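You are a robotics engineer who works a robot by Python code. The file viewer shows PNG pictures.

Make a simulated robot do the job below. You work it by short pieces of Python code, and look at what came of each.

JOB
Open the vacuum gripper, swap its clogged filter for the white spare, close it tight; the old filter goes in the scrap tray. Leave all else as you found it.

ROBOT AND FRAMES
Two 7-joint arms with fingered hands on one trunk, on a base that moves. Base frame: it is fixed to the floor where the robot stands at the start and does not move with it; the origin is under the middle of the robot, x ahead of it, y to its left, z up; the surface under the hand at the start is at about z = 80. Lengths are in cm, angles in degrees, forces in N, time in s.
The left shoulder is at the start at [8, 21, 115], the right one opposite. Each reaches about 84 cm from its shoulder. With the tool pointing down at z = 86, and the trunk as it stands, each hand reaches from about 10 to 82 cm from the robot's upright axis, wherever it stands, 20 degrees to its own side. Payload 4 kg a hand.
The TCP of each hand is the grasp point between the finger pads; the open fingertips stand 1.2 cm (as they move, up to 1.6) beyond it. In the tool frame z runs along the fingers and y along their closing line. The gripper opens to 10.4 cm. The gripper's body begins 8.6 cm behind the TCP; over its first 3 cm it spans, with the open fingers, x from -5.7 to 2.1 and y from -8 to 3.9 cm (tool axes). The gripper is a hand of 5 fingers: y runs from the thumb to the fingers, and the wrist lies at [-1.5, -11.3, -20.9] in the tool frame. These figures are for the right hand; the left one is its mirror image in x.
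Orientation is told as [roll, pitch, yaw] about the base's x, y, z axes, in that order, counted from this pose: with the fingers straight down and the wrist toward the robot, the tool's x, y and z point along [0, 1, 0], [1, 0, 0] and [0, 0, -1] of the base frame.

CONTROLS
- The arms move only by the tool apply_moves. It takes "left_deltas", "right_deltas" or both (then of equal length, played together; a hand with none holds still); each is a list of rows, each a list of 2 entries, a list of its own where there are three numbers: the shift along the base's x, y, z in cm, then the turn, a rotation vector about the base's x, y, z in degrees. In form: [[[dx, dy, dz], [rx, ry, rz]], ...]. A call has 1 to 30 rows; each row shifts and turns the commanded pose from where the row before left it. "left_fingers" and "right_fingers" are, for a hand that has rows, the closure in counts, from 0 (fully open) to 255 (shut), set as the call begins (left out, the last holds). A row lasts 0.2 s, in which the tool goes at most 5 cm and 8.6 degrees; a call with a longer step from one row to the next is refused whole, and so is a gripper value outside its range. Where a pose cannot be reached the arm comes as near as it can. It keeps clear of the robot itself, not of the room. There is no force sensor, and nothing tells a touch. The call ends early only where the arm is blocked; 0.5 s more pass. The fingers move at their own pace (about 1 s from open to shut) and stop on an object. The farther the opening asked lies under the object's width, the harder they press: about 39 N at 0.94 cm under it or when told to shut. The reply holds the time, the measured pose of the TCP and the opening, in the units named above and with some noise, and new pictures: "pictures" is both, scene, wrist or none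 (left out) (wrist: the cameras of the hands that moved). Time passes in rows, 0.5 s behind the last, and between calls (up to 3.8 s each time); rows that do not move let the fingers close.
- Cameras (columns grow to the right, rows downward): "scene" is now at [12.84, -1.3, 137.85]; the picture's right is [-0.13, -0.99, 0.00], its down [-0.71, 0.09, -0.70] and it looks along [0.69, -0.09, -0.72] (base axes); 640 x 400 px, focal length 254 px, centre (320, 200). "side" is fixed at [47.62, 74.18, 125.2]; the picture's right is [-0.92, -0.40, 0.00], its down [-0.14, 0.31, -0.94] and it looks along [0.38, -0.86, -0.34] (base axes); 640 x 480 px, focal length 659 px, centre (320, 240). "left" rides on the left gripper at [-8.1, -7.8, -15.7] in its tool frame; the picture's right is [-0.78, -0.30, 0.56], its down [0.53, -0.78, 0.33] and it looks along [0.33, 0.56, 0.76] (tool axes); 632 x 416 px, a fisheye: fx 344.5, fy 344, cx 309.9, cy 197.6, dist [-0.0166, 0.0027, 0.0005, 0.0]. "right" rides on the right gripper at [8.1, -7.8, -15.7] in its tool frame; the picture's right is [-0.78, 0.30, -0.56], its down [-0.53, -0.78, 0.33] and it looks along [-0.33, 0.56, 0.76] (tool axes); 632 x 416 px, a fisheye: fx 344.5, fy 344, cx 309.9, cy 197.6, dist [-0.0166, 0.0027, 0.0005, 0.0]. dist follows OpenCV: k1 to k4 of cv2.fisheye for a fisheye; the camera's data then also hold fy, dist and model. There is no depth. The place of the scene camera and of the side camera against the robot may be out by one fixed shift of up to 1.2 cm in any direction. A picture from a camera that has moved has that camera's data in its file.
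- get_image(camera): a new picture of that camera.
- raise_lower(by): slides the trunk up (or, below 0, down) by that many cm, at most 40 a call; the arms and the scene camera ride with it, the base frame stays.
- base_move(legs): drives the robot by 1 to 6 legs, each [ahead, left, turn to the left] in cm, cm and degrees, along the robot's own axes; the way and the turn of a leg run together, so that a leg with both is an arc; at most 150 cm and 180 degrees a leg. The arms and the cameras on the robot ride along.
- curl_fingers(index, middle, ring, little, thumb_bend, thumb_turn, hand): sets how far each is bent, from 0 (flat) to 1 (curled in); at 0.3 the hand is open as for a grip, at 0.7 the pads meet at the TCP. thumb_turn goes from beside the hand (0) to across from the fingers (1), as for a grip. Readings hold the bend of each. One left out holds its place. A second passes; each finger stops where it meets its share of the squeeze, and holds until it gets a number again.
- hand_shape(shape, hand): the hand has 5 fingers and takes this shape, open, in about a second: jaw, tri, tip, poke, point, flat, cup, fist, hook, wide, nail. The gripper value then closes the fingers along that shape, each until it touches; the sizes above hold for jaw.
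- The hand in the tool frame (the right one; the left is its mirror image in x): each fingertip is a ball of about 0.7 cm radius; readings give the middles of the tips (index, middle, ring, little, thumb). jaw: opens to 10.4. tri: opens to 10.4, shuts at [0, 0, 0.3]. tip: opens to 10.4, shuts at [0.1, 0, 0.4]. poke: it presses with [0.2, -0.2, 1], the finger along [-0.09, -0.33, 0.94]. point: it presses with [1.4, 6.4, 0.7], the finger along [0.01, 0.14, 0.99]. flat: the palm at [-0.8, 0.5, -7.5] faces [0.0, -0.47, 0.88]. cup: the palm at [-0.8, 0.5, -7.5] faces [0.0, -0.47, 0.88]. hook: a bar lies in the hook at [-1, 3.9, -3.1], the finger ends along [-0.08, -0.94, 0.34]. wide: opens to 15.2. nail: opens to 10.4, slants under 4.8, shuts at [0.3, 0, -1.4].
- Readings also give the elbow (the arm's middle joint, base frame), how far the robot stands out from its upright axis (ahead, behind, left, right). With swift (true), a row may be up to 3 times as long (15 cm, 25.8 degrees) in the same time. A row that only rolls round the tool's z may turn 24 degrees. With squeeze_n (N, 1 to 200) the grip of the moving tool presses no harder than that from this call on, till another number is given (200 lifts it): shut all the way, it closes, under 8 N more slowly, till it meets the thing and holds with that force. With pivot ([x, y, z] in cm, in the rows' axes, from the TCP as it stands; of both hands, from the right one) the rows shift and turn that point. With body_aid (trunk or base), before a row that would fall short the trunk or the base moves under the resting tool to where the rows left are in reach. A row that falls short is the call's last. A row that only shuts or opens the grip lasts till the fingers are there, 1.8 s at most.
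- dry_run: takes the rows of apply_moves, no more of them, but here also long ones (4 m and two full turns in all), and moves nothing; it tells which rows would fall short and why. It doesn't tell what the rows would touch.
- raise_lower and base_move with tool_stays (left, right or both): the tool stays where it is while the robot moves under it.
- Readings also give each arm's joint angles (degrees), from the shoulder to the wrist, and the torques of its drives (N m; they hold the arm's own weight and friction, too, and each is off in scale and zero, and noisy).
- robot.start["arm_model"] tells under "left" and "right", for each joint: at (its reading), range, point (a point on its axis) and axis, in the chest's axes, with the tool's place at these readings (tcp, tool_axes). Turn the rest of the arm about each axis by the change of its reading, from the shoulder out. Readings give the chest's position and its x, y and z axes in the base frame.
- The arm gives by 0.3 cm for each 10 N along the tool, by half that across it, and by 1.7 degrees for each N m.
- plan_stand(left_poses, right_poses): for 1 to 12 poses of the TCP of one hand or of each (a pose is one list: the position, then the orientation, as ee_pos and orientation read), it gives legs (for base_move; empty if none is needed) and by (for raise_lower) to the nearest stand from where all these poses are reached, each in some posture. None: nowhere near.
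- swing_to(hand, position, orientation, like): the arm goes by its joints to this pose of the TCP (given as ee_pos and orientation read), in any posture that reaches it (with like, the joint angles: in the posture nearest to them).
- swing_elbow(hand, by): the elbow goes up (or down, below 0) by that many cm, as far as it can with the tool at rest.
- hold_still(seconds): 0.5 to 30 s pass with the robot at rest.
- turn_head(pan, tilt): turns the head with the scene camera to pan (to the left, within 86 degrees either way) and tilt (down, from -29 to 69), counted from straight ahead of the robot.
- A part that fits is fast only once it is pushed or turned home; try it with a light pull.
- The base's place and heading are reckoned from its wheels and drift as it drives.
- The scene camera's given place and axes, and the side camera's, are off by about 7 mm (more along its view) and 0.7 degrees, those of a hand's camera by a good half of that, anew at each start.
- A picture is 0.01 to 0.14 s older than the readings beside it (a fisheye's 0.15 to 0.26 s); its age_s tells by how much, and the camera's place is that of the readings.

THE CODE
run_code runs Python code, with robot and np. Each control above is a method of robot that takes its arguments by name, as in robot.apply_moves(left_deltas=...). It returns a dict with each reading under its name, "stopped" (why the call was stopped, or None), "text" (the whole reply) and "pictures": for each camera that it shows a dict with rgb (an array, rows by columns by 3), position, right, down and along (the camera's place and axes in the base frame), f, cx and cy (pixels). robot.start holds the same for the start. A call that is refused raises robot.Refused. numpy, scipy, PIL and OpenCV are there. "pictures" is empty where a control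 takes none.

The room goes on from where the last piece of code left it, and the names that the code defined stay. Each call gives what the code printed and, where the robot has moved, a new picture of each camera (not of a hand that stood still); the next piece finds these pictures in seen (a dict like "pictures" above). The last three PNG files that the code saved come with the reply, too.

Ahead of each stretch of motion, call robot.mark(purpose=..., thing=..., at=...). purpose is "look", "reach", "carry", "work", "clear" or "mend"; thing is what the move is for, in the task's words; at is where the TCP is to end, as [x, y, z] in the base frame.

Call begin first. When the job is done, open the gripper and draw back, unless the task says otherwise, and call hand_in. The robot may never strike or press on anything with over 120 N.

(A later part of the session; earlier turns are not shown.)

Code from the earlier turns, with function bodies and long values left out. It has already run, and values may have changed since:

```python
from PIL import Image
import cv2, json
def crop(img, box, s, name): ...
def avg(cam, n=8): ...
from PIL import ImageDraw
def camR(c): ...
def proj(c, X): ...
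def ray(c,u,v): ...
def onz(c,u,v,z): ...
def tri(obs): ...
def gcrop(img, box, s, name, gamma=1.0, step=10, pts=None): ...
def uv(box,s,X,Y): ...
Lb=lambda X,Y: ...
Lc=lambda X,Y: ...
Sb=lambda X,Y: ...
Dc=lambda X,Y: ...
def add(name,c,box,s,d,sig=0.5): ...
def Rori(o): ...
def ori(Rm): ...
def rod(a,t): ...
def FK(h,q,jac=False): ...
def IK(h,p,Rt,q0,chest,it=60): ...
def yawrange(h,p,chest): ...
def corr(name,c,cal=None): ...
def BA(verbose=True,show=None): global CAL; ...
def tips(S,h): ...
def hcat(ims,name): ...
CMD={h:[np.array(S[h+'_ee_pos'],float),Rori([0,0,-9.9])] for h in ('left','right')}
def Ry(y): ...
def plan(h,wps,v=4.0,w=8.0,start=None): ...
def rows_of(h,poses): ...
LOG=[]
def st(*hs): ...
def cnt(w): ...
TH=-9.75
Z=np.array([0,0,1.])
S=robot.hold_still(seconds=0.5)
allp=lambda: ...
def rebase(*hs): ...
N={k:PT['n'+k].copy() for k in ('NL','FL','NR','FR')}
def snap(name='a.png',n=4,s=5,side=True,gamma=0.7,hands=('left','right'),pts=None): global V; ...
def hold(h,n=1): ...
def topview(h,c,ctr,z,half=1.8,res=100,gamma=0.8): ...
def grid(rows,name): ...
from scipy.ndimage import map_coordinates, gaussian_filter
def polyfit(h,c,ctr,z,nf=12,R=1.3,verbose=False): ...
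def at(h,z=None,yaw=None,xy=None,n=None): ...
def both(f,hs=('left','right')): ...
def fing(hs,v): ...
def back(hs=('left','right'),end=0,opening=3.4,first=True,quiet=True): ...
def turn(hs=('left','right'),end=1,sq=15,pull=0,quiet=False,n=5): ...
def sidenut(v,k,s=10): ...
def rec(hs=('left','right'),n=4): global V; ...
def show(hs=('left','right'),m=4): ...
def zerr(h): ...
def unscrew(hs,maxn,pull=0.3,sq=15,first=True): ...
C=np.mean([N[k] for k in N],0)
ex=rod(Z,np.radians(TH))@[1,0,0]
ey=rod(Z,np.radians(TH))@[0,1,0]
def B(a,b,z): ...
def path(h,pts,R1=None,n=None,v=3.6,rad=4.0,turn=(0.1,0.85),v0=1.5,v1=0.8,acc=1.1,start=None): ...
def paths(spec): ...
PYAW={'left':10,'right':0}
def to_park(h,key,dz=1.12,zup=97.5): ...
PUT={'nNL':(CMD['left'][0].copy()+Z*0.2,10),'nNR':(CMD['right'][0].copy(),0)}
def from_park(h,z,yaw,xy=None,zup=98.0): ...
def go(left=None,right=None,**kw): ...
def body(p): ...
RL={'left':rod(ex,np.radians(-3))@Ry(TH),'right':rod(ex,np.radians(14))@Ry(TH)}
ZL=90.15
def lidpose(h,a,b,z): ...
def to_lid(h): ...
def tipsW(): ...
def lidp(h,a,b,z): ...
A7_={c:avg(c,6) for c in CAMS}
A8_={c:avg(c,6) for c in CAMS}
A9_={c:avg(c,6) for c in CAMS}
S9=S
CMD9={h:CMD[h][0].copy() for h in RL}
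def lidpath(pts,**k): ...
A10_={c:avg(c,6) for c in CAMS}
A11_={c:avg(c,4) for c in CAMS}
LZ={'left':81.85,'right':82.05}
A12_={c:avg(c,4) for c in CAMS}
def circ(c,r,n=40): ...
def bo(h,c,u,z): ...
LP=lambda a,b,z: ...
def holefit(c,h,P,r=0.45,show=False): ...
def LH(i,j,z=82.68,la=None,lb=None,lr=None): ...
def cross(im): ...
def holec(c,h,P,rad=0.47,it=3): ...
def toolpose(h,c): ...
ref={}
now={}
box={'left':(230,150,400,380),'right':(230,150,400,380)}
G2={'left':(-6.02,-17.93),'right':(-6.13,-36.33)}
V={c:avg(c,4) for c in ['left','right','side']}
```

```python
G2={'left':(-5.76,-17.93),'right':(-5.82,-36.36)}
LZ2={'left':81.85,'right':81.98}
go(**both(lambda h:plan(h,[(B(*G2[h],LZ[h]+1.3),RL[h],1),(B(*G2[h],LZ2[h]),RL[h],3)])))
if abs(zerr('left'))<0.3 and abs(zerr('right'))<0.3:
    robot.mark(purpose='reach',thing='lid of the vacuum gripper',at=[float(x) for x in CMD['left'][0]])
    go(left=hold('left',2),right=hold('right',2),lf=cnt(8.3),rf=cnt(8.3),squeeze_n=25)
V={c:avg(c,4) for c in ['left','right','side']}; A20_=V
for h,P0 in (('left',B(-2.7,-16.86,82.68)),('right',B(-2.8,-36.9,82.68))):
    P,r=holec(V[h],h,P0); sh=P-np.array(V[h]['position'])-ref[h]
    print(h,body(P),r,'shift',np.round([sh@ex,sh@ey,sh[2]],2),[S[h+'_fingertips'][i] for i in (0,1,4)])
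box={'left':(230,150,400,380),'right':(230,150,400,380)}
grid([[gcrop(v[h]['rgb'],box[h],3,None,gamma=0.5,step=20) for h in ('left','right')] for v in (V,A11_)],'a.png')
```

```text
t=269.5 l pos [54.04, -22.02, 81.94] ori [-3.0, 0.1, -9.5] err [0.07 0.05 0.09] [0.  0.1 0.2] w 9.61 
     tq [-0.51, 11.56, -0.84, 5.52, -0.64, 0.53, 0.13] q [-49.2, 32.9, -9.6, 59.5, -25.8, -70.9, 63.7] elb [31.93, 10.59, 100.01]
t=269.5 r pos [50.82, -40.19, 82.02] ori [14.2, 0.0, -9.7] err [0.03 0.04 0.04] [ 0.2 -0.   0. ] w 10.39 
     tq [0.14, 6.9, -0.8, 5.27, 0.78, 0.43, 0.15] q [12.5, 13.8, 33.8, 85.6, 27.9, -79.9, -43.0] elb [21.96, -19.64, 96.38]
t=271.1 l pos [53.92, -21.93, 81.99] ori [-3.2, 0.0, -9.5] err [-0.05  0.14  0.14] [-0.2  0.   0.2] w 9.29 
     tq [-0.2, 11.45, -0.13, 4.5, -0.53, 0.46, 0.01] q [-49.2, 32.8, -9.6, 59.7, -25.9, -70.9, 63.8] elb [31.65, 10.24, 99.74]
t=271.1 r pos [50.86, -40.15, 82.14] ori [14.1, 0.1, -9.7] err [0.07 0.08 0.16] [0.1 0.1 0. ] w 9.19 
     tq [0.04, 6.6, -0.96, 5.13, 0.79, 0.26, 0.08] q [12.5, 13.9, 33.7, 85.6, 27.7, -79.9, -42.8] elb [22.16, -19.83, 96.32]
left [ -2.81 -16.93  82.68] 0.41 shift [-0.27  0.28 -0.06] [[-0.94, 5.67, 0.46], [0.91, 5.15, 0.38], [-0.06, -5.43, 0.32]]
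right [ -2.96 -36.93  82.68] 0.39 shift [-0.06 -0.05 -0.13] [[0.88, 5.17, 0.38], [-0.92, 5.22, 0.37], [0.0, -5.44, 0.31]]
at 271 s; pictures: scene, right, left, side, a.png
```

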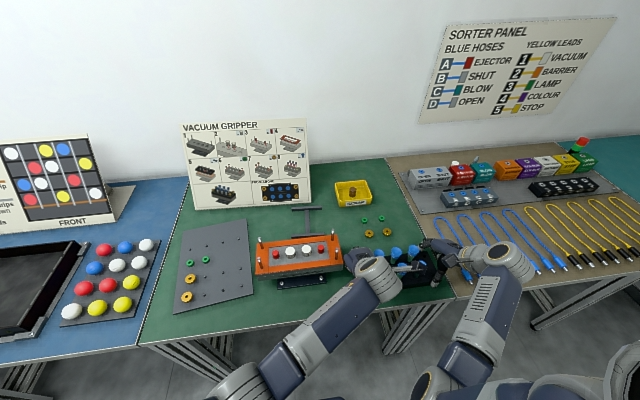

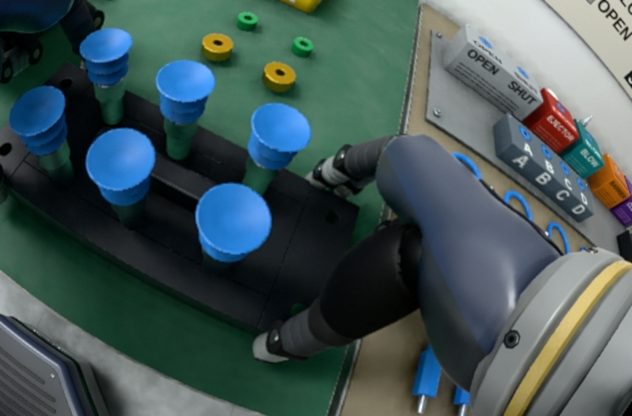

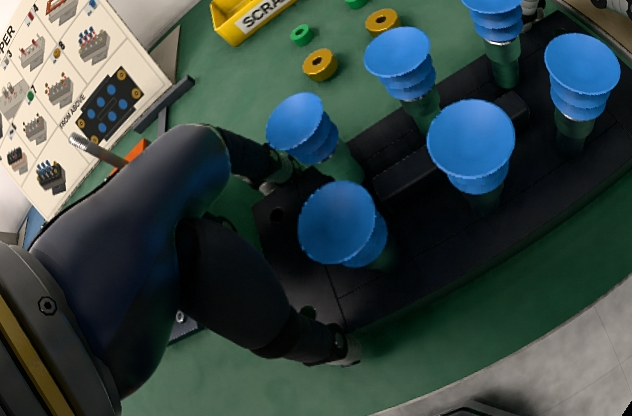

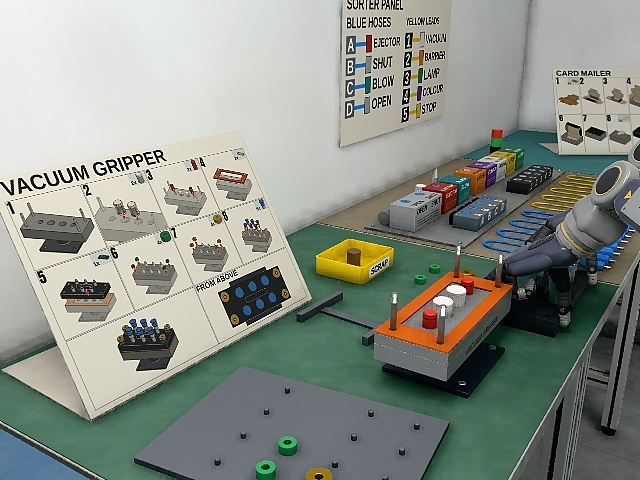

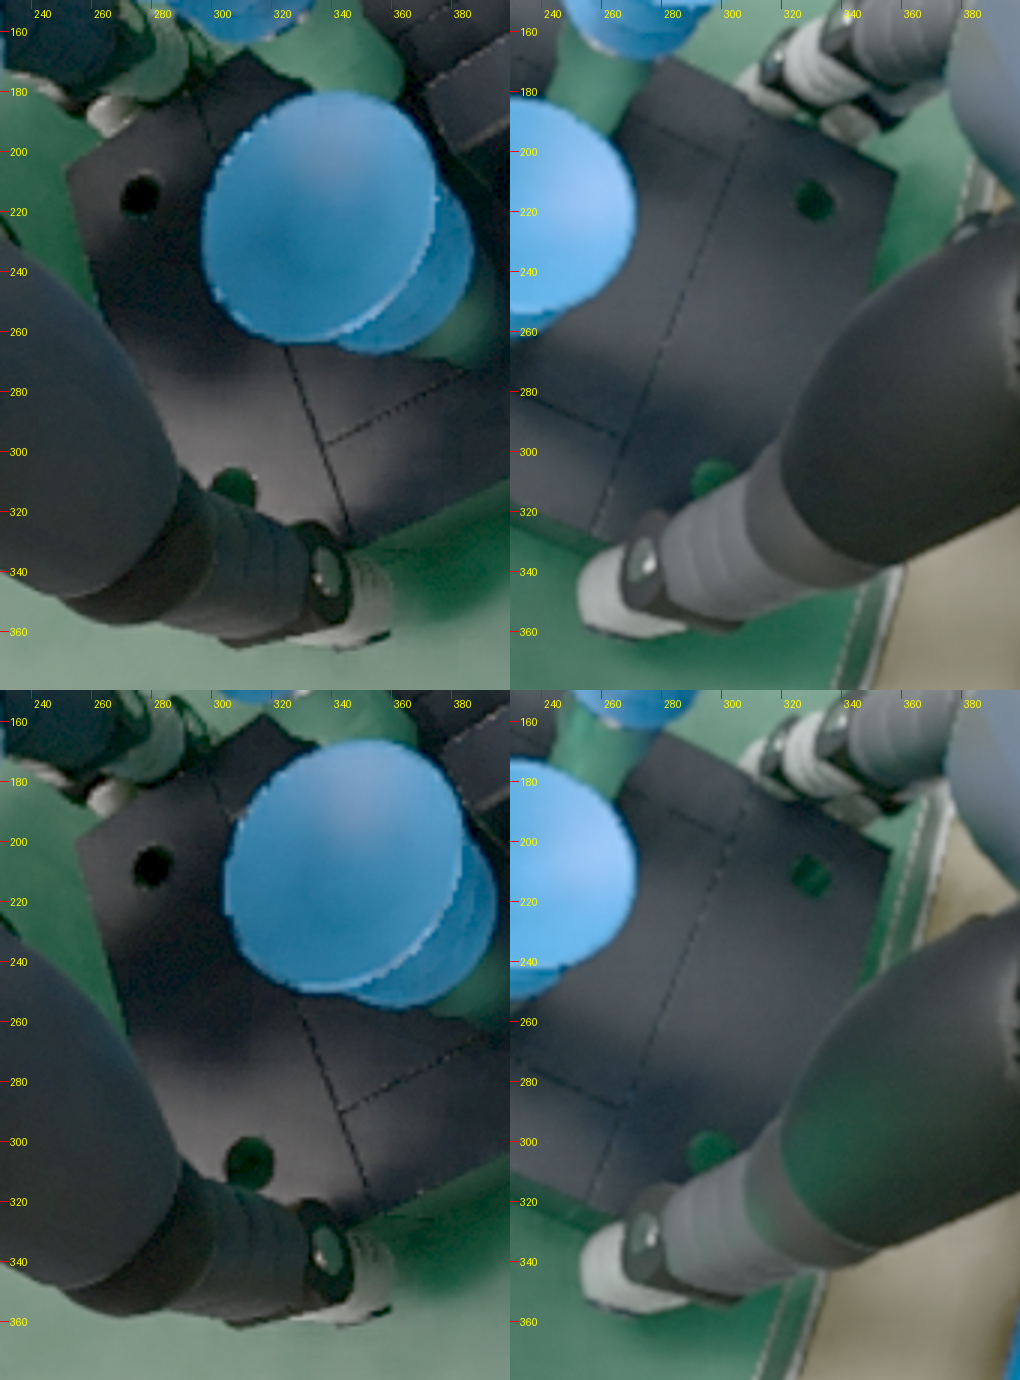

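```python
d=CMD['right'][0]-CMD['left'][0]
tl=B(0.12,9.10,ZL+0.05+5.45)
base=path('left',[B(-5.76,-18.5,97.3),B(0.12,9.10,97.9),tl],v=3.0,rad=[2.2,1.5],v0=0.9,v1=0.5)
n=len(base); Rr=[(p+d+ex*(-0.04)*i/n+Z*(-0.08)*i/n,CMD['right'][1]) for i,(p,_) in enumerate(base,1)]
print(n,[body(p).tolist() for p,_ in base])
r=go(left=base,right=Rr,dry=True)
if 'every row is in reach' in r['text']:
    robot.mark(purpose='carry',thing='lid of the vacuum gripper',at=[float(x) for x in tl-Z*5.45])
    go(left=base,right=Rr)
    V={c:avg(c,6) for c in ['left','right','side','scene']}; A21_=V
    gcrop(V['side']['rgb'],(360,180,540,380),6,'s.png',gamma=0.6)
    gcrop(A9_['side']['rgb'],(360,180,540,380),6,'s9.png',gamma=0.6)
    grid([[gcrop(v[h]['rgb'],(0,0,632,416),1.4,None,gamma=0.6,step=40) for h in ('left','right')] for v in (V,A9_)],'a.png')
```

```text
18 [[-5.76, -17.97, 82.99], [-5.76, -18.05, 85.17], [-5.76, -18.16, 88.07], [-5.76, -18.27, 90.99], [-5.76, -18.37, 93.91], [-5.65, -17.97, 96.72], [-5.07, -15.28, 97.37], [-4.46, -12.42, 97.43], [-3.86, -9.56, 97.49], [-3.25, -6.71, 97.56], [-2.64, -3.85, 97.62], [-2.03, -0.99, 97.68], [-1.42, 1.86, 97.74], [-0.82, 4.71, 97.8], [-0.29, 7.15, 97.86], [0.07, 8.88, 97.47], [0.12, 9.1, 96.27], [0.12, 9.1, 95.65]]
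every row is in reach
left fingertips at the last pose, as now bent (base frame): [[69.7, 1.8, 95.2], [69.6, 3.6, 95.1], [64.1, 6.4, 101.7], [64.2, 7.6, 102.2], [59.0, 4.5, 95.3]]
right fingertips at the last pose, as now bent (base frame): [[66.5, -14.5, 95.5], [66.2, -16.2, 95.1], [59.9, -18.4, 101.2], [59.6, -19.5, 101.4], [55.9, -13.6, 95.4]]
t=275.4 l pos [64.44, 3.57, 95.59] ori [-2.8, 0.2, -9.6] err [ 0.09 -0.   -0.06] [0.2 0.2 0.1] w 9.3 
     tq [-1.75, 9.69, -1.6, 4.85, 0.28, 1.2, 0.18] q [-19.5, 22.6, 3.6, 103.1, -8.7, -89.2, 14.3] elb [32.26, 17.72, 97.31]
t=275.4 r pos [61.3, -14.47, 95.66] ori [14.1, 0.3, -9.7] err [ 0.17  0.1  -0.04] [0.1 0.3 0. ] w 9.15 
     tq [-0.12, 10.08, -1.14, 5.65, 0.68, 1.13, 0.15] q [-23.1, 20.8, 16.5, 104.4, 2.1, -85.9, 10.7] elb [25.3, -16.11, 97.35]
at 275 s; pictures: scene, right, left, side, s.png, s9.png, a.png
```

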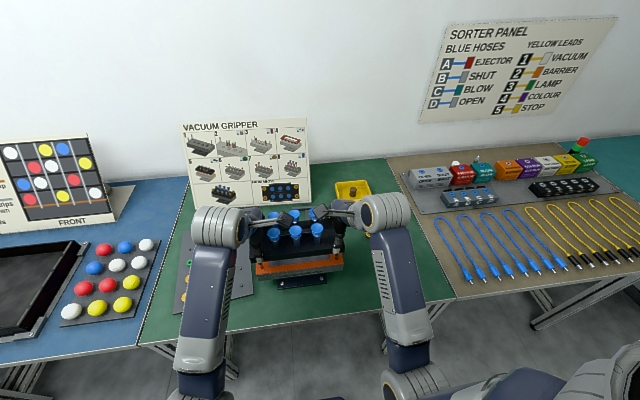

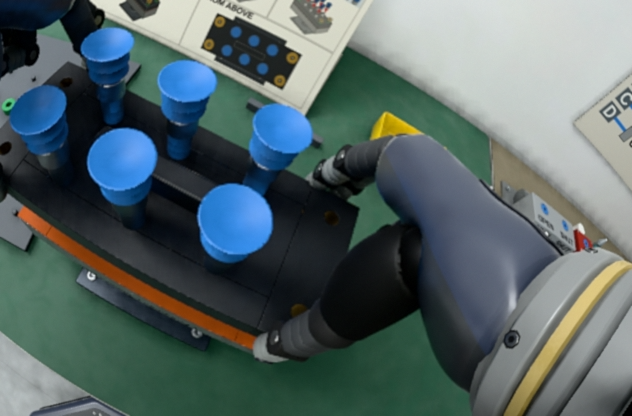

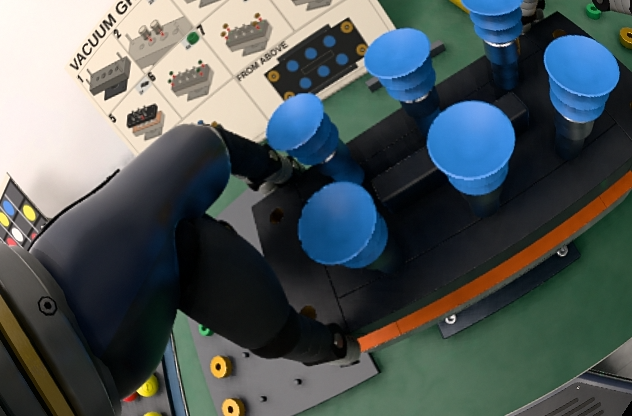

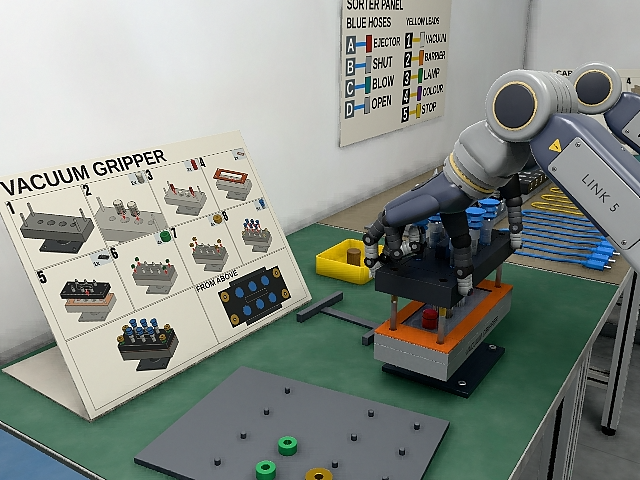

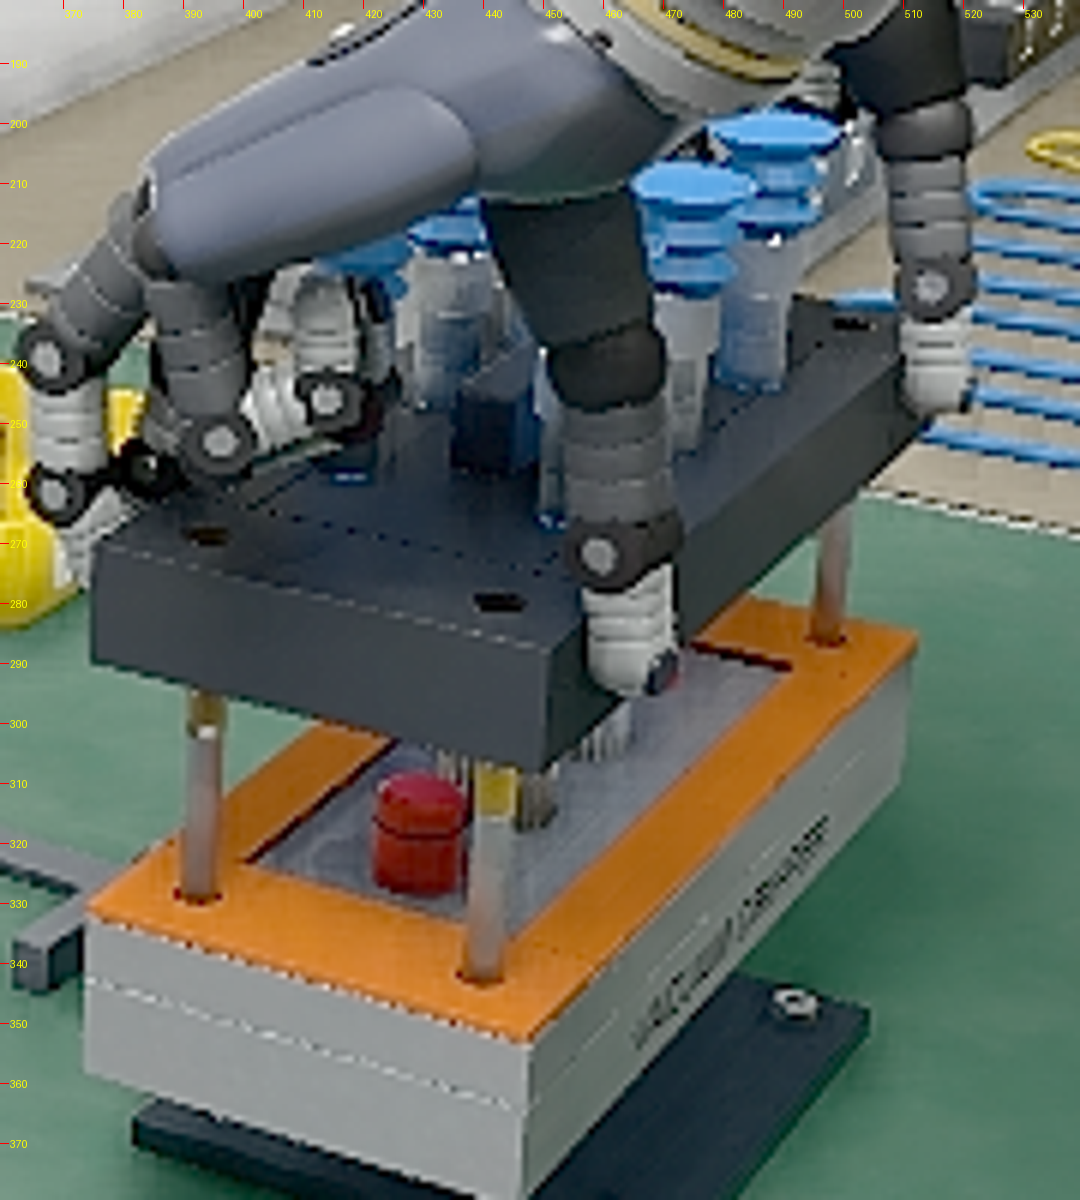

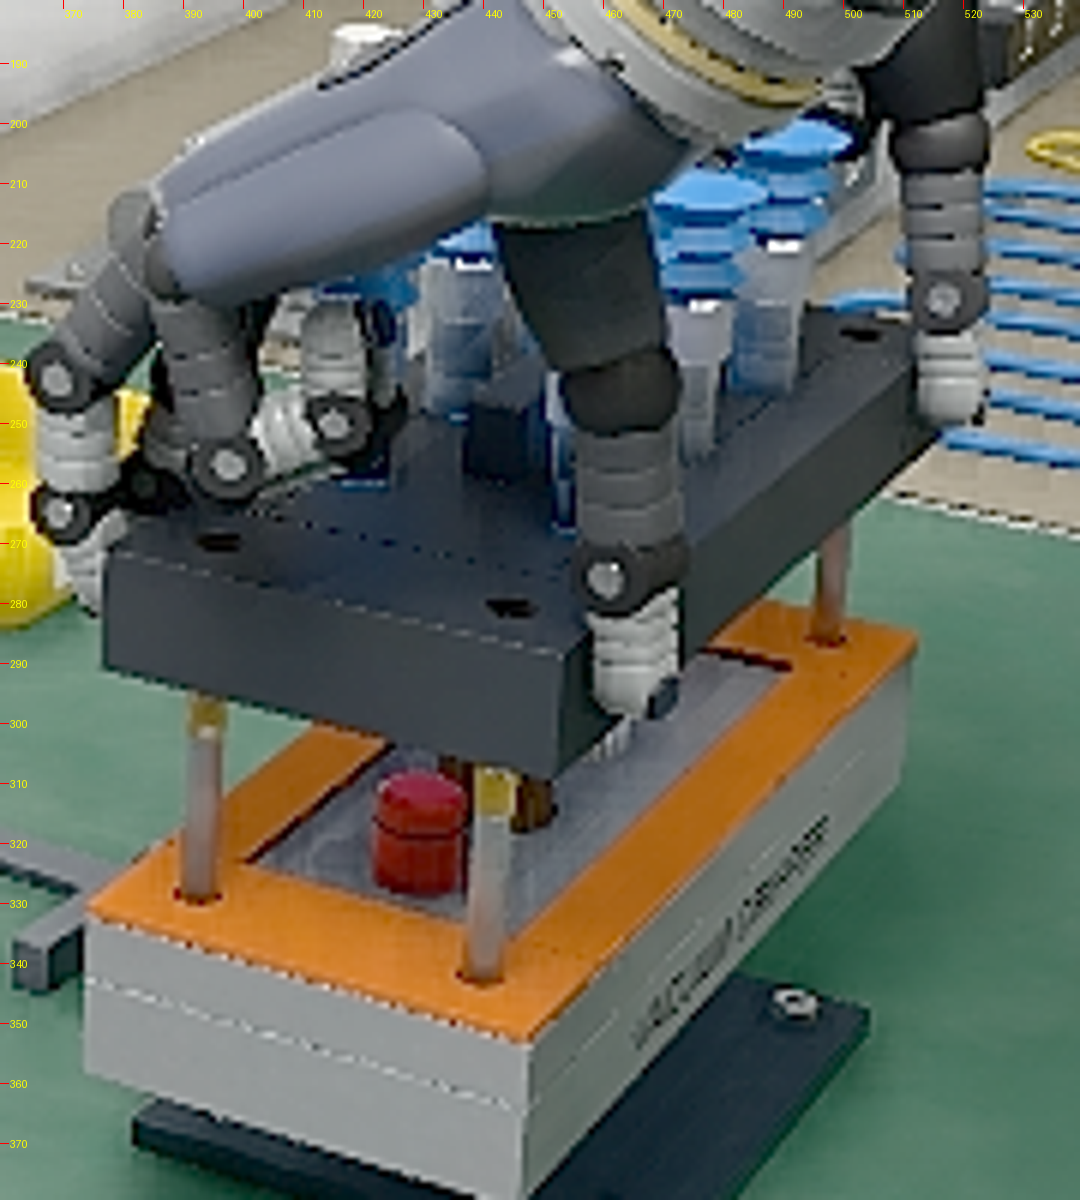

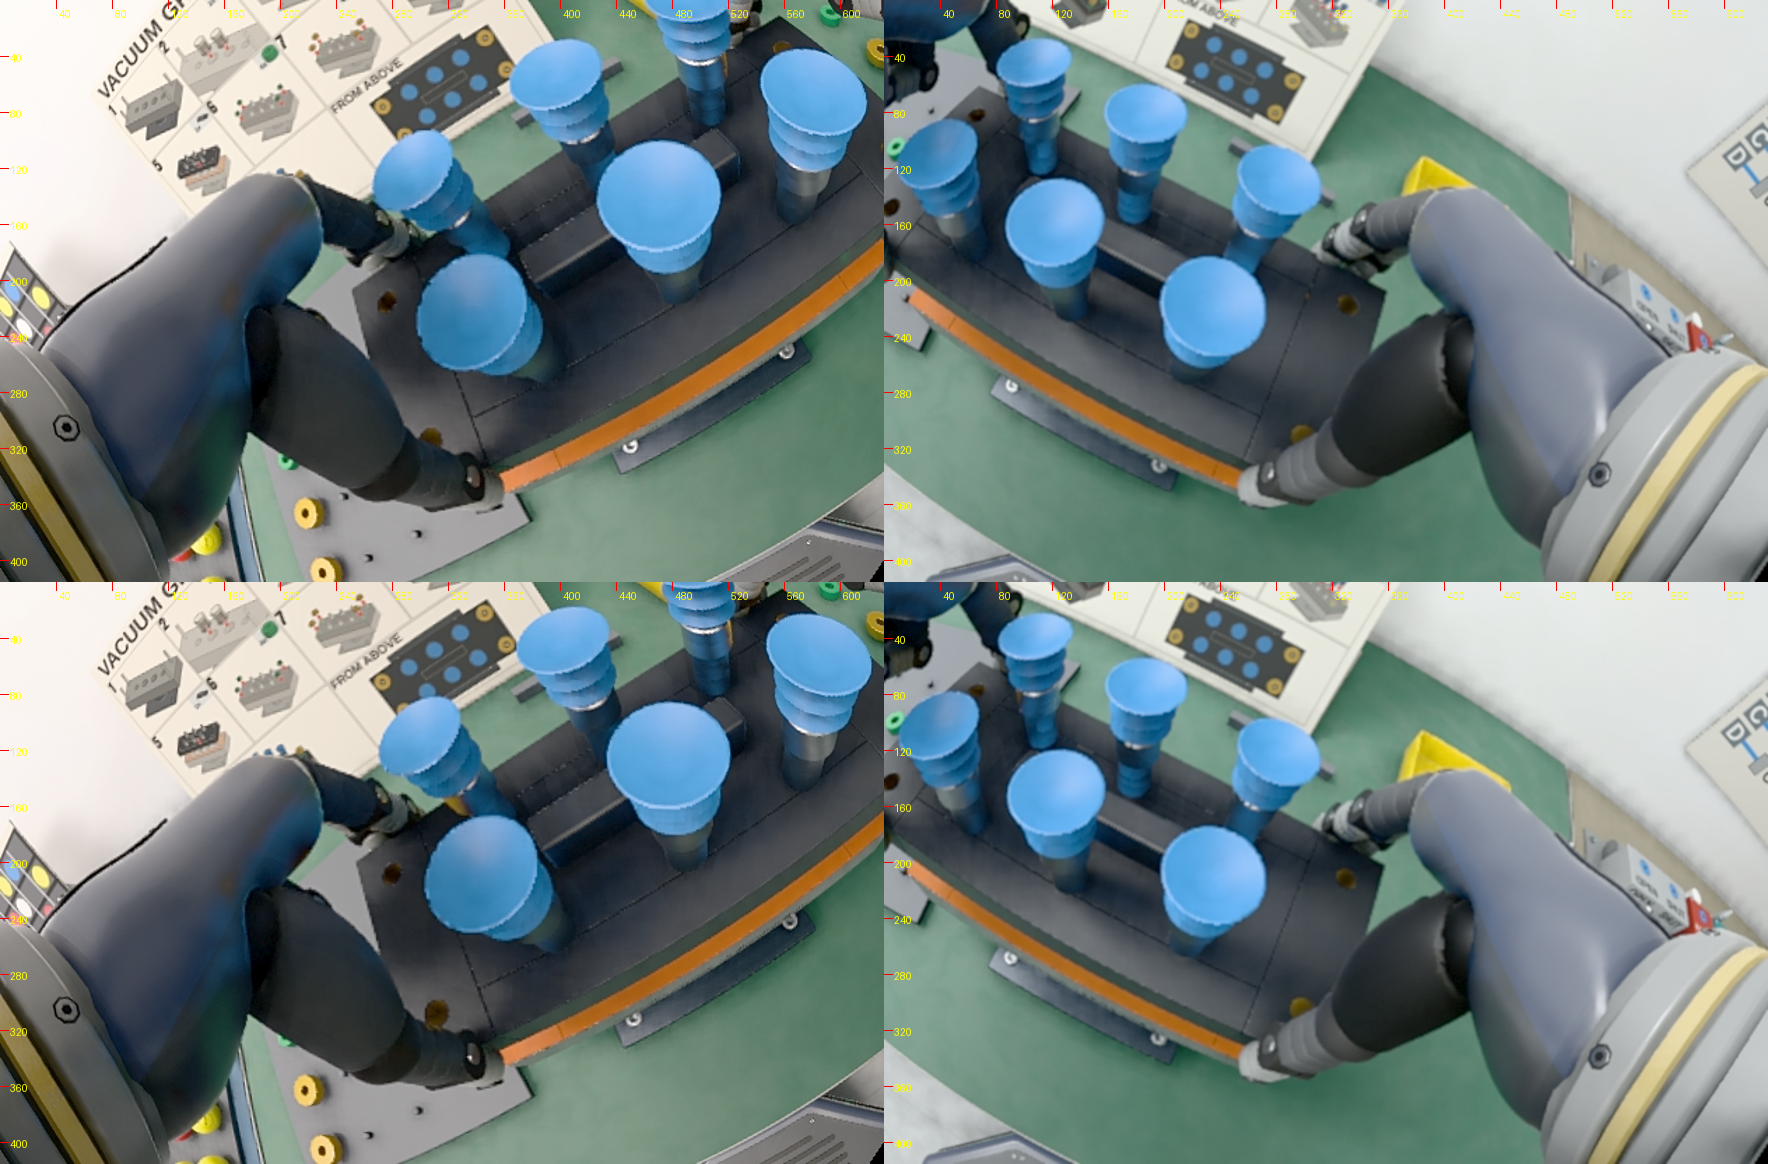

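```python
def strip(h,c,z,e0=-6.5,e1=-3.0,b0=-13,b1=13,res=60,gamma=0.5):
    a=np.arange(e1,e0,-1/res); b=np.arange(b1,b0,-1/res)
    Bb,Aa=np.meshgrid(b,a); Pw=C[None,:]*[1,1,0]+Aa.reshape(-1,1)*ex+Bb.reshape(-1,1)*ey+Z*z
    u=proj(corr(h,c),Pw).astype(np.float32)
    im=cv2.remap(c['rgb'],u[:,0].reshape(Aa.shape),u[:,1].reshape(Aa.shape),cv2.INTER_CUBIC)
    im=Image.fromarray((255*(im/255.)**gamma).astype(np.uint8)); d=ImageDraw.Draw(im)
    y=(e1+4.76)*res
    for x in range(0,im.width,30): d.line([(x,y),(x+6,y)],fill=(255,0,0))
    for bb in(-11.55,11.55,-8.5,8.5): d.line([((b1-bb)*res,0),((b1-bb)*res,15)],fill=(255,255,0))
    return im
def edge(h,c,z,bs,e0,e1,kind):
    cc=corr(h,c); rgb=(c['rgb'].astype(float)/255)**0.6; out=[]
    a=np.arange(e0,e1,0.01)
    for b in bs:
        pr=0
        for db in np.linspace(-0.7,0.7,15):
            u=proj(cc,C*[1,1,0]+a[:,None]*ex+(b+db)*ey+Z*z)
            f=rgb[...,0]-rgb[...,2] if kind!='lum' else rgb.mean(2)
            pr=pr+map_coordinates(f,[u[:,1],u[:,0]],order=3)
        g=gaussian_filter(pr,3,order=1)
        out.append(round(float(a[{'up':g.argmax(),'down':g.argmin(),'lum':np.abs(g).argmax()}[kind]]),2))
    return out
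for nm,v,zb in (('now',A21_,93.72),('A9',A9_,93.55),('A8',A8_,90.3)):
    for h,bs in (('left',[8,5,2,-2,-5,-8]),('right',[8,5,2,-2,-5,-8])):
        g=edge(h,v[h],88.3,bs,-5.5,-4.2,'up'); l=edge(h,v[h],zb,bs,-5.5,-4.2,'down')
        print(nm,h,'gasket',g,'lid',l,'diff',np.round(np.array(l)-g,2).tolist())
grid([[strip(h,A21_[h],z)] for h in ('left','right') for z in (88.3,93.72)],'a.png')
cs=corr('side',A21_['side'])
for k,u in (('FL',(394.0,269.0)),('NL',(442.7,279.8)),('NR',(501.2,233.5))):
    P=np.r_[N[k][:2],96.26]; u0=proj(cs,P)[0]; J=np.array([proj(cs,P+e)[0]-u0 for e in (ex,ey,Z)]).T
    print(k,'pred',u0.round(2),'meas-pred',(np.array(u)-u0).round(2),'J',J.round(2).tolist())
```

```text
now left gasket [-4.83, -4.83, -4.84, -4.86, -4.87, -4.88] lid [-4.66, -4.7, -4.71, -4.71, -4.73, -4.74] diff [0.17, 0.13, 0.13, 0.15, 0.14, 0.14]
now right gasket [-4.87, -4.86, -4.87, -4.89, -4.89, -4.89] lid [-4.68, -4.71, -4.74, -4.74, -4.75, -4.75] diff [0.19, 0.15, 0.13, 0.15, 0.14, 0.14]
A9 left gasket [-4.73, -4.75, -4.76, -4.79, -4.81, -4.83] lid [-4.76, -4.82, -4.84, -4.87, -4.9, -4.92] diff [-0.03, -0.07, -0.08, -0.08, -0.09, -0.09]
A9 right gasket [-5.08, -5.09, -5.1, -5.12, -5.13, -5.15] lid [-5.1, -5.15, -5.19, -5.19, -5.21, -5.22] diff [-0.02, -0.06, -0.09, -0.07, -0.08, -0.07]
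A8 left gasket [-4.68, -4.69, -4.71, -4.73, -4.73, -4.73] lid [-4.7, -4.73, -4.74, -4.75, -4.77, -4.79] diff [-0.02, -0.04, -0.03, -0.02, -0.04, -0.06]
A8 right gasket [-4.93, -4.94, -4.96, -4.98, -4.99, -5.01] lid [-4.95, -5.0, -5.0, -5.01, -5.03, -5.04] diff [-0.02, -0.06, -0.04, -0.03, -0.04, -0.03]
FL pred [395.44 267.45] meas-pred [-1.44  1.55] J [[-7.56, -3.92, 0.37], [-1.74, 2.62, -7.94]]
NL pred [444.29 278.73] meas-pred [-1.59  1.07] J [[-8.21, -3.57, 0.61], [-1.89, 2.85, -8.23]]
NR pred [502.72 232.25] meas-pred [-1.52  1.25] J [[-7.11, -2.42, 0.71], [-1.3, 1.94, -6.95]]
at 275 s; pictures: a.png
```

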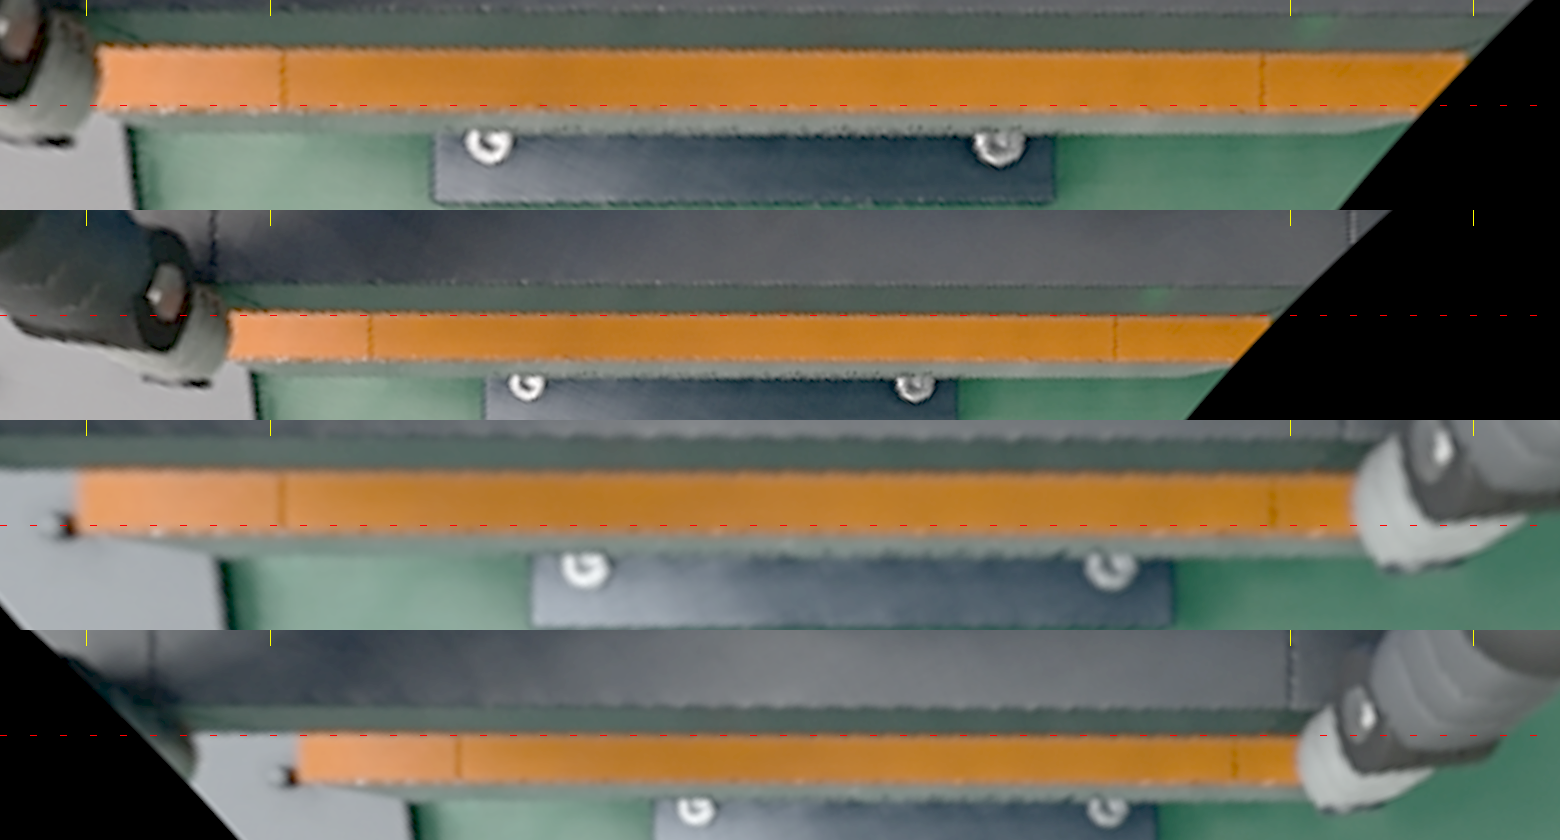

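```python
robot.mark(purpose='carry',thing='lid of the vacuum gripper',at=[float(x) for x in B(-0.06,9.1,ZL)])
P0={h:CMD[h][0].copy() for h in CMD}
go(**both(lambda h:plan(h,[(P0[h]-ex*0.18-Z*0.1,CMD[h][1],1),(P0[h]-ex*0.18-Z*1.1,CMD[h][1],5)])))
V={c:avg(c,4) for c in ['left','right','side']}; A22_=V
for h,bs in (('left',[8,5,2,-2,-5,-8]),('right',[8,5,2,-2,-5,-8])):
    g=edge(h,V[h],88.3,bs,-5.5,-4.2,'up'); l=edge(h,V[h],92.55,bs,-5.5,-4.2,'down')
    print(h,'diff',np.round(np.array(l)-g,2).tolist())
gcrop(V['side']['rgb'],(360,200,540,370),6,'s.png',gamma=0.6,pts=proj(cs,[np.r_[N[k][:2],95.0] for k in N]))
```

```text
t=277.5 l pos [64.3, 3.74, 94.49] ori [-2.8, 0.3, -9.6] err [ 0.13  0.14 -0.06] [0.2 0.3 0.1] w 9.28 
     tq [-0.39, 9.09, -0.57, 5.3, -0.58, 0.91, 0.08] q [-19.5, 20.7, 3.5, 102.9, -8.6, -87.2, 14.6] elb [31.4, 18.33, 97.37]
t=277.5 r pos [61.05, -14.54, 94.52] ori [14.1, 0.2, -9.7] err [ 0.1   0.   -0.08] [0.1 0.2 0. ] w 9.1 
     tq [1.14, 8.25, -0.17, 5.99, -0.06, 0.8, 0.07] q [-23.1, 19.0, 16.5, 104.1, 2.6, -83.8, 10.7] elb [24.39, -16.49, 96.89]
left diff [-0.03, -0.06, -0.04, -0.01, -0.01, 0.0]
right diff [-0.01, -0.07, -0.07, -0.03, -0.02, 0.01]
at 277 s; pictures: scene, right, left, side, s.png
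```

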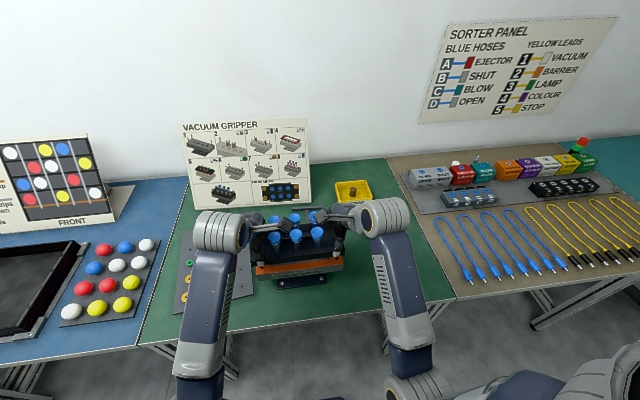

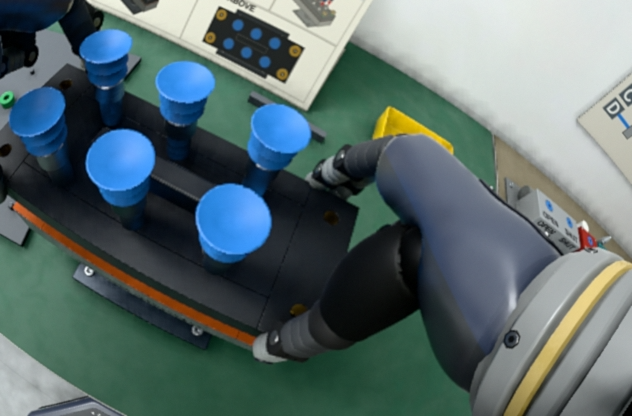

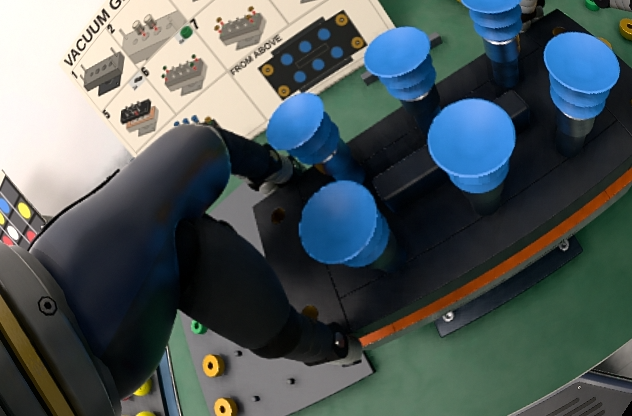

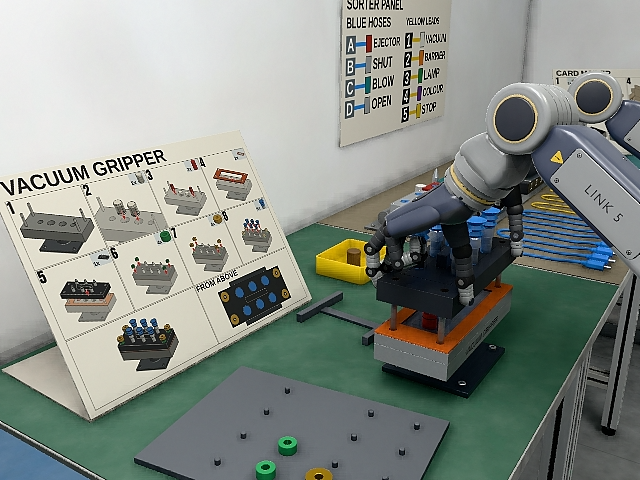

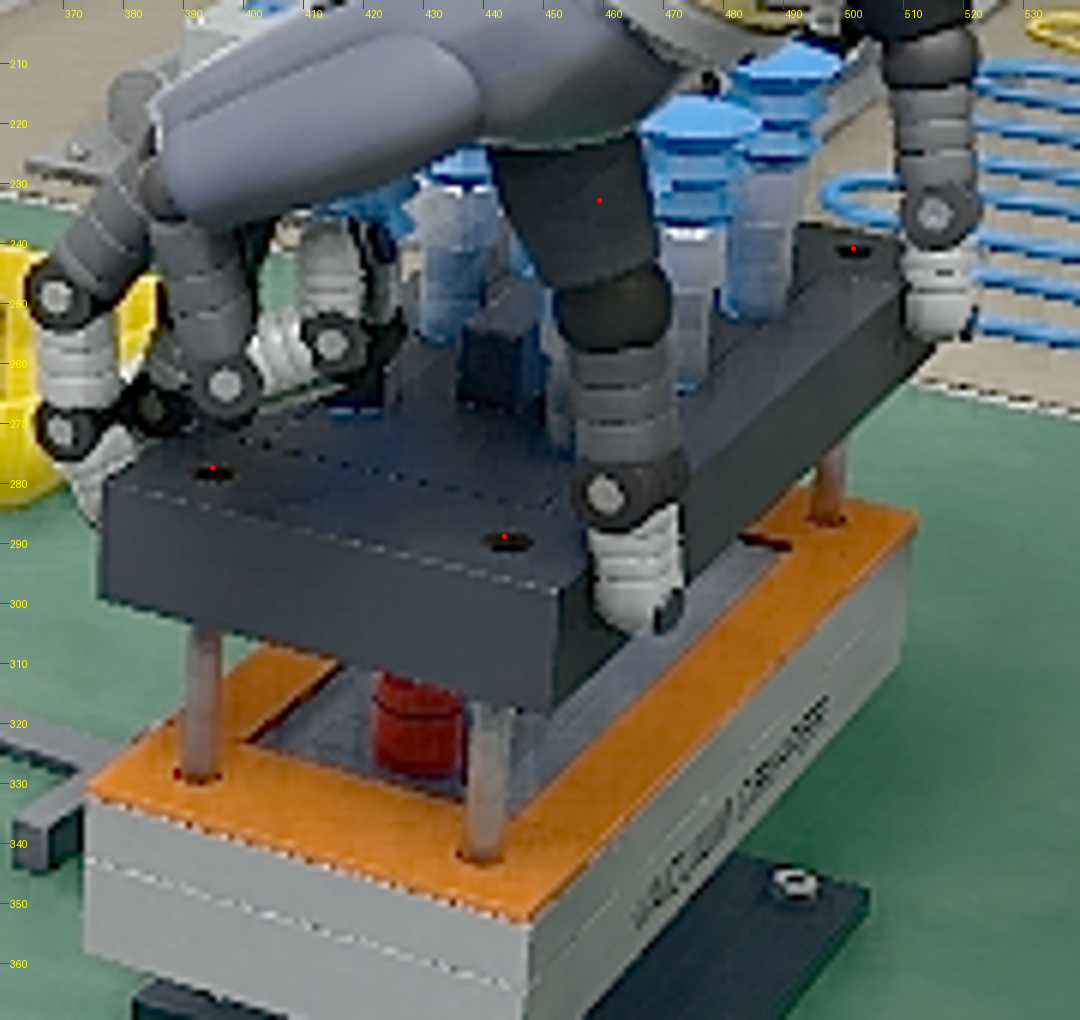

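```python
P0={h:CMD[h][0].copy() for h in CMD}
go(**both(lambda h:plan(h,[(P0[h]-Z*0.4,CMD[h][1],1),(P0[h]-Z*3.5,CMD[h][1],5),(P0[h]-Z*4.15,CMD[h][1],3)])))
V={c:avg(c,4) for c in ['left','right','side']}; A23_=V
hcat([gcrop(v['side']['rgb'],(360,230,530,380),5,None,gamma=0.6,pts=proj(cs,[np.r_[N[k][:2],90.84] for k in N])) for v in (V,A7_)],'s.png')
```

```text
t=279.5 l pos [64.27, 3.74, 90.38] ori [-3.0, 0.1, -9.5] err [ 0.1   0.14 -0.02] [0.  0.1 0.2] w 9.28 
     tq [-0.49, 7.55, -0.6, 4.95, -0.31, 0.42, 0.02] q [-19.5, 16.1, 3.5, 99.5, -8.6, -79.2, 16.0] elb [29.62, 19.33, 96.43]
t=279.5 r pos [61.18, -14.42, 90.53] ori [14.2, 0.1, -9.8] err [0.23 0.12 0.08] [ 0.2  0.1 -0.1] w 9.13 
     tq [0.07, 6.98, -0.67, 5.86, 0.23, 0.61, 0.11] q [-23.5, 14.4, 16.5, 100.5, 3.6, -75.7, 10.9] elb [22.07, -16.7, 96.72]
at 280 s; pictures: scene, right, left, side, s.png
```

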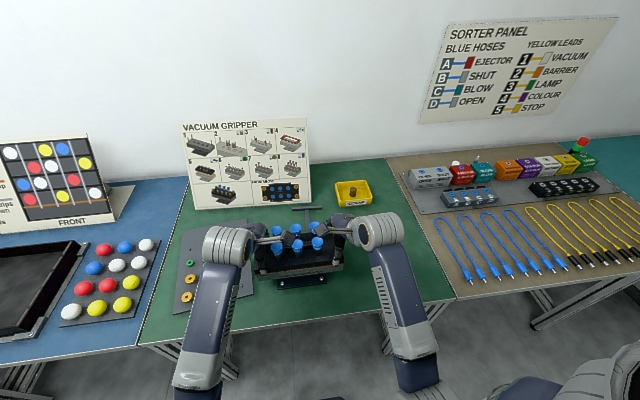

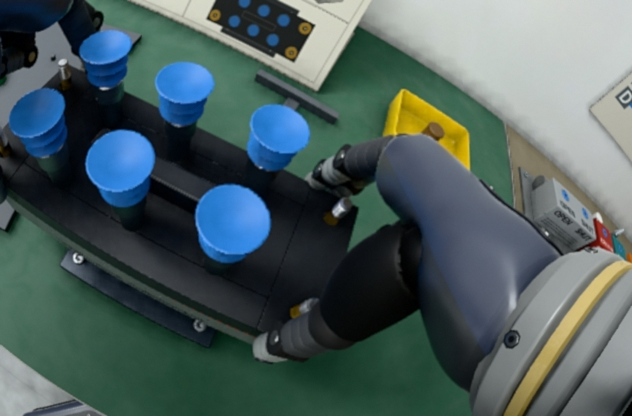

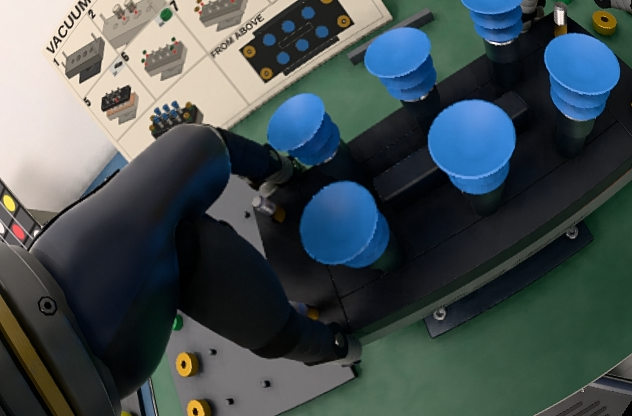

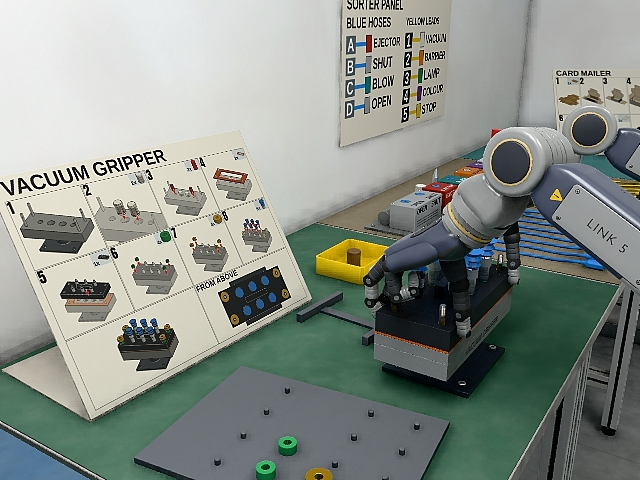

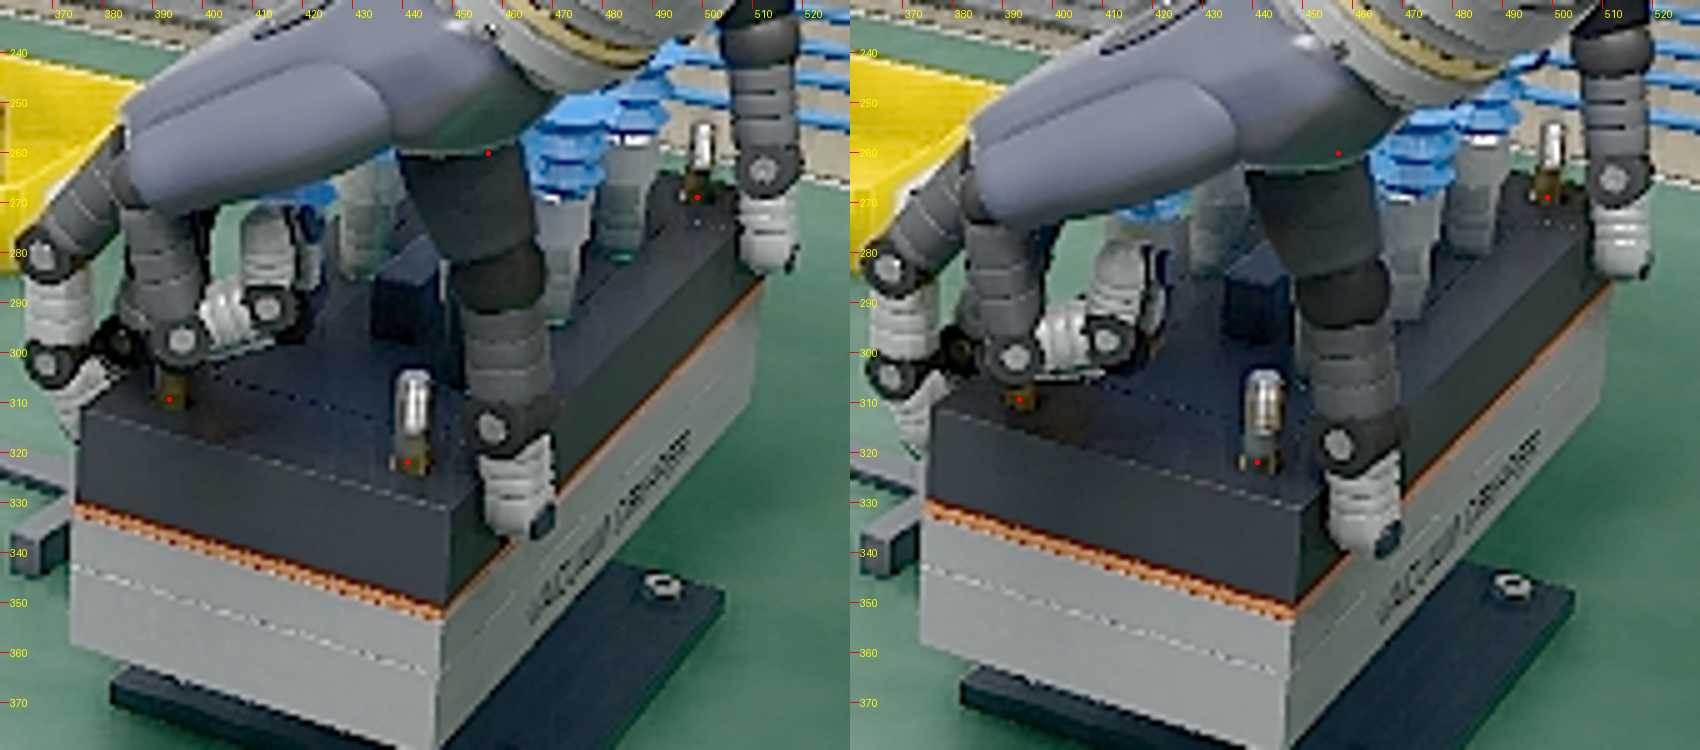

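```python
print({k:(np.round(v[0],2).tolist(),v[1]) for k,v in PUT.items()})
KEY={'left':'sFL','right':'sFR'}
sg={'left':1,'right':-1}
spec={}
for h in KEY:
    p=CMD[h][0]; q=PUT[KEY[h]][0]
    spec[h]=(([p+Z*3.2+ey*sg[h]*0.4,p+Z*5.0+ey*sg[h]*6.0,np.r_[q[:2],93.0],q+Z*8.5],Ry(TH+PYAW[h])),dict(rad=[1.5,3.0,3.0],turn=(0.45,0.95),v0=1.0,v1=1.2))
PP=paths(spec); PP={h:hold(h,2)+PP[h] for h in PP}
for h in PP: print(h,[body(p).tolist() for p,_ in PP[h]])
r=go(**PP,dry=True)
```

```text
{'nNL': ([62.2, 26.0, 81.99], 10), 'nNR': ([66.15, -35.4, 81.19], 0), 'nFL': ([67.8, 25.6, 82.05], 10), 'nFR': ([67.08, -29.98, 81.25], 0), 'sNL': ([73.4, 25.6, 81.95], 10), 'sNR': ([72.07, -36.41, 81.2], 0), 'sFL': ([73.3, 21.2, 81.95], 10), 'sFR': ([73.0, -30.99, 81.2], 0)}
left [[-0.06, 9.1, 90.4], [-0.06, 9.1, 90.4], [-0.06, 9.23, 91.44], [-0.06, 9.74, 93.25], [-0.06, 12.17, 94.46], [0.3, 15.25, 95.06], [1.39, 18.21, 94.82], [2.72, 21.04, 94.29], [3.96, 23.7, 93.8], [4.98, 25.9, 93.37], [5.74, 27.53, 92.65], [5.96, 27.99, 91.38], [5.96, 27.99, 90.45]]
right [[-0.16, -9.33, 90.45], [-0.16, -9.33, 90.45], [-0.16, -9.48, 91.61], [-0.16, -10.23, 93.58], [-0.13, -13.12, 94.73], [1.39, -16.05, 95.14], [4.29, -17.81, 94.71], [7.25, -19.46, 94.21], [10.13, -21.07, 93.73], [12.56, -22.42, 93.29], [14.24, -23.35, 92.27], [14.5, -23.5, 90.72], [14.5, -23.5, 89.7]]
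every row is in reach
left fingertips at the last pose, as now bent (base frame): [[78.8, 20.4, 90.0], [78.5, 22.2, 90.0], [72.8, 23.7, 96.9], [72.7, 24.9, 97.4], [67.9, 21.2, 90.1]]
right fingertips at the last pose, as now bent (base frame): [[78.3, -31.0, 89.3], [78.0, -32.8, 89.3], [72.1, -33.4, 96.2], [71.8, -34.6, 96.8], [67.7, -30.1, 89.4]]
at 280 s; pictures: scene, side
```

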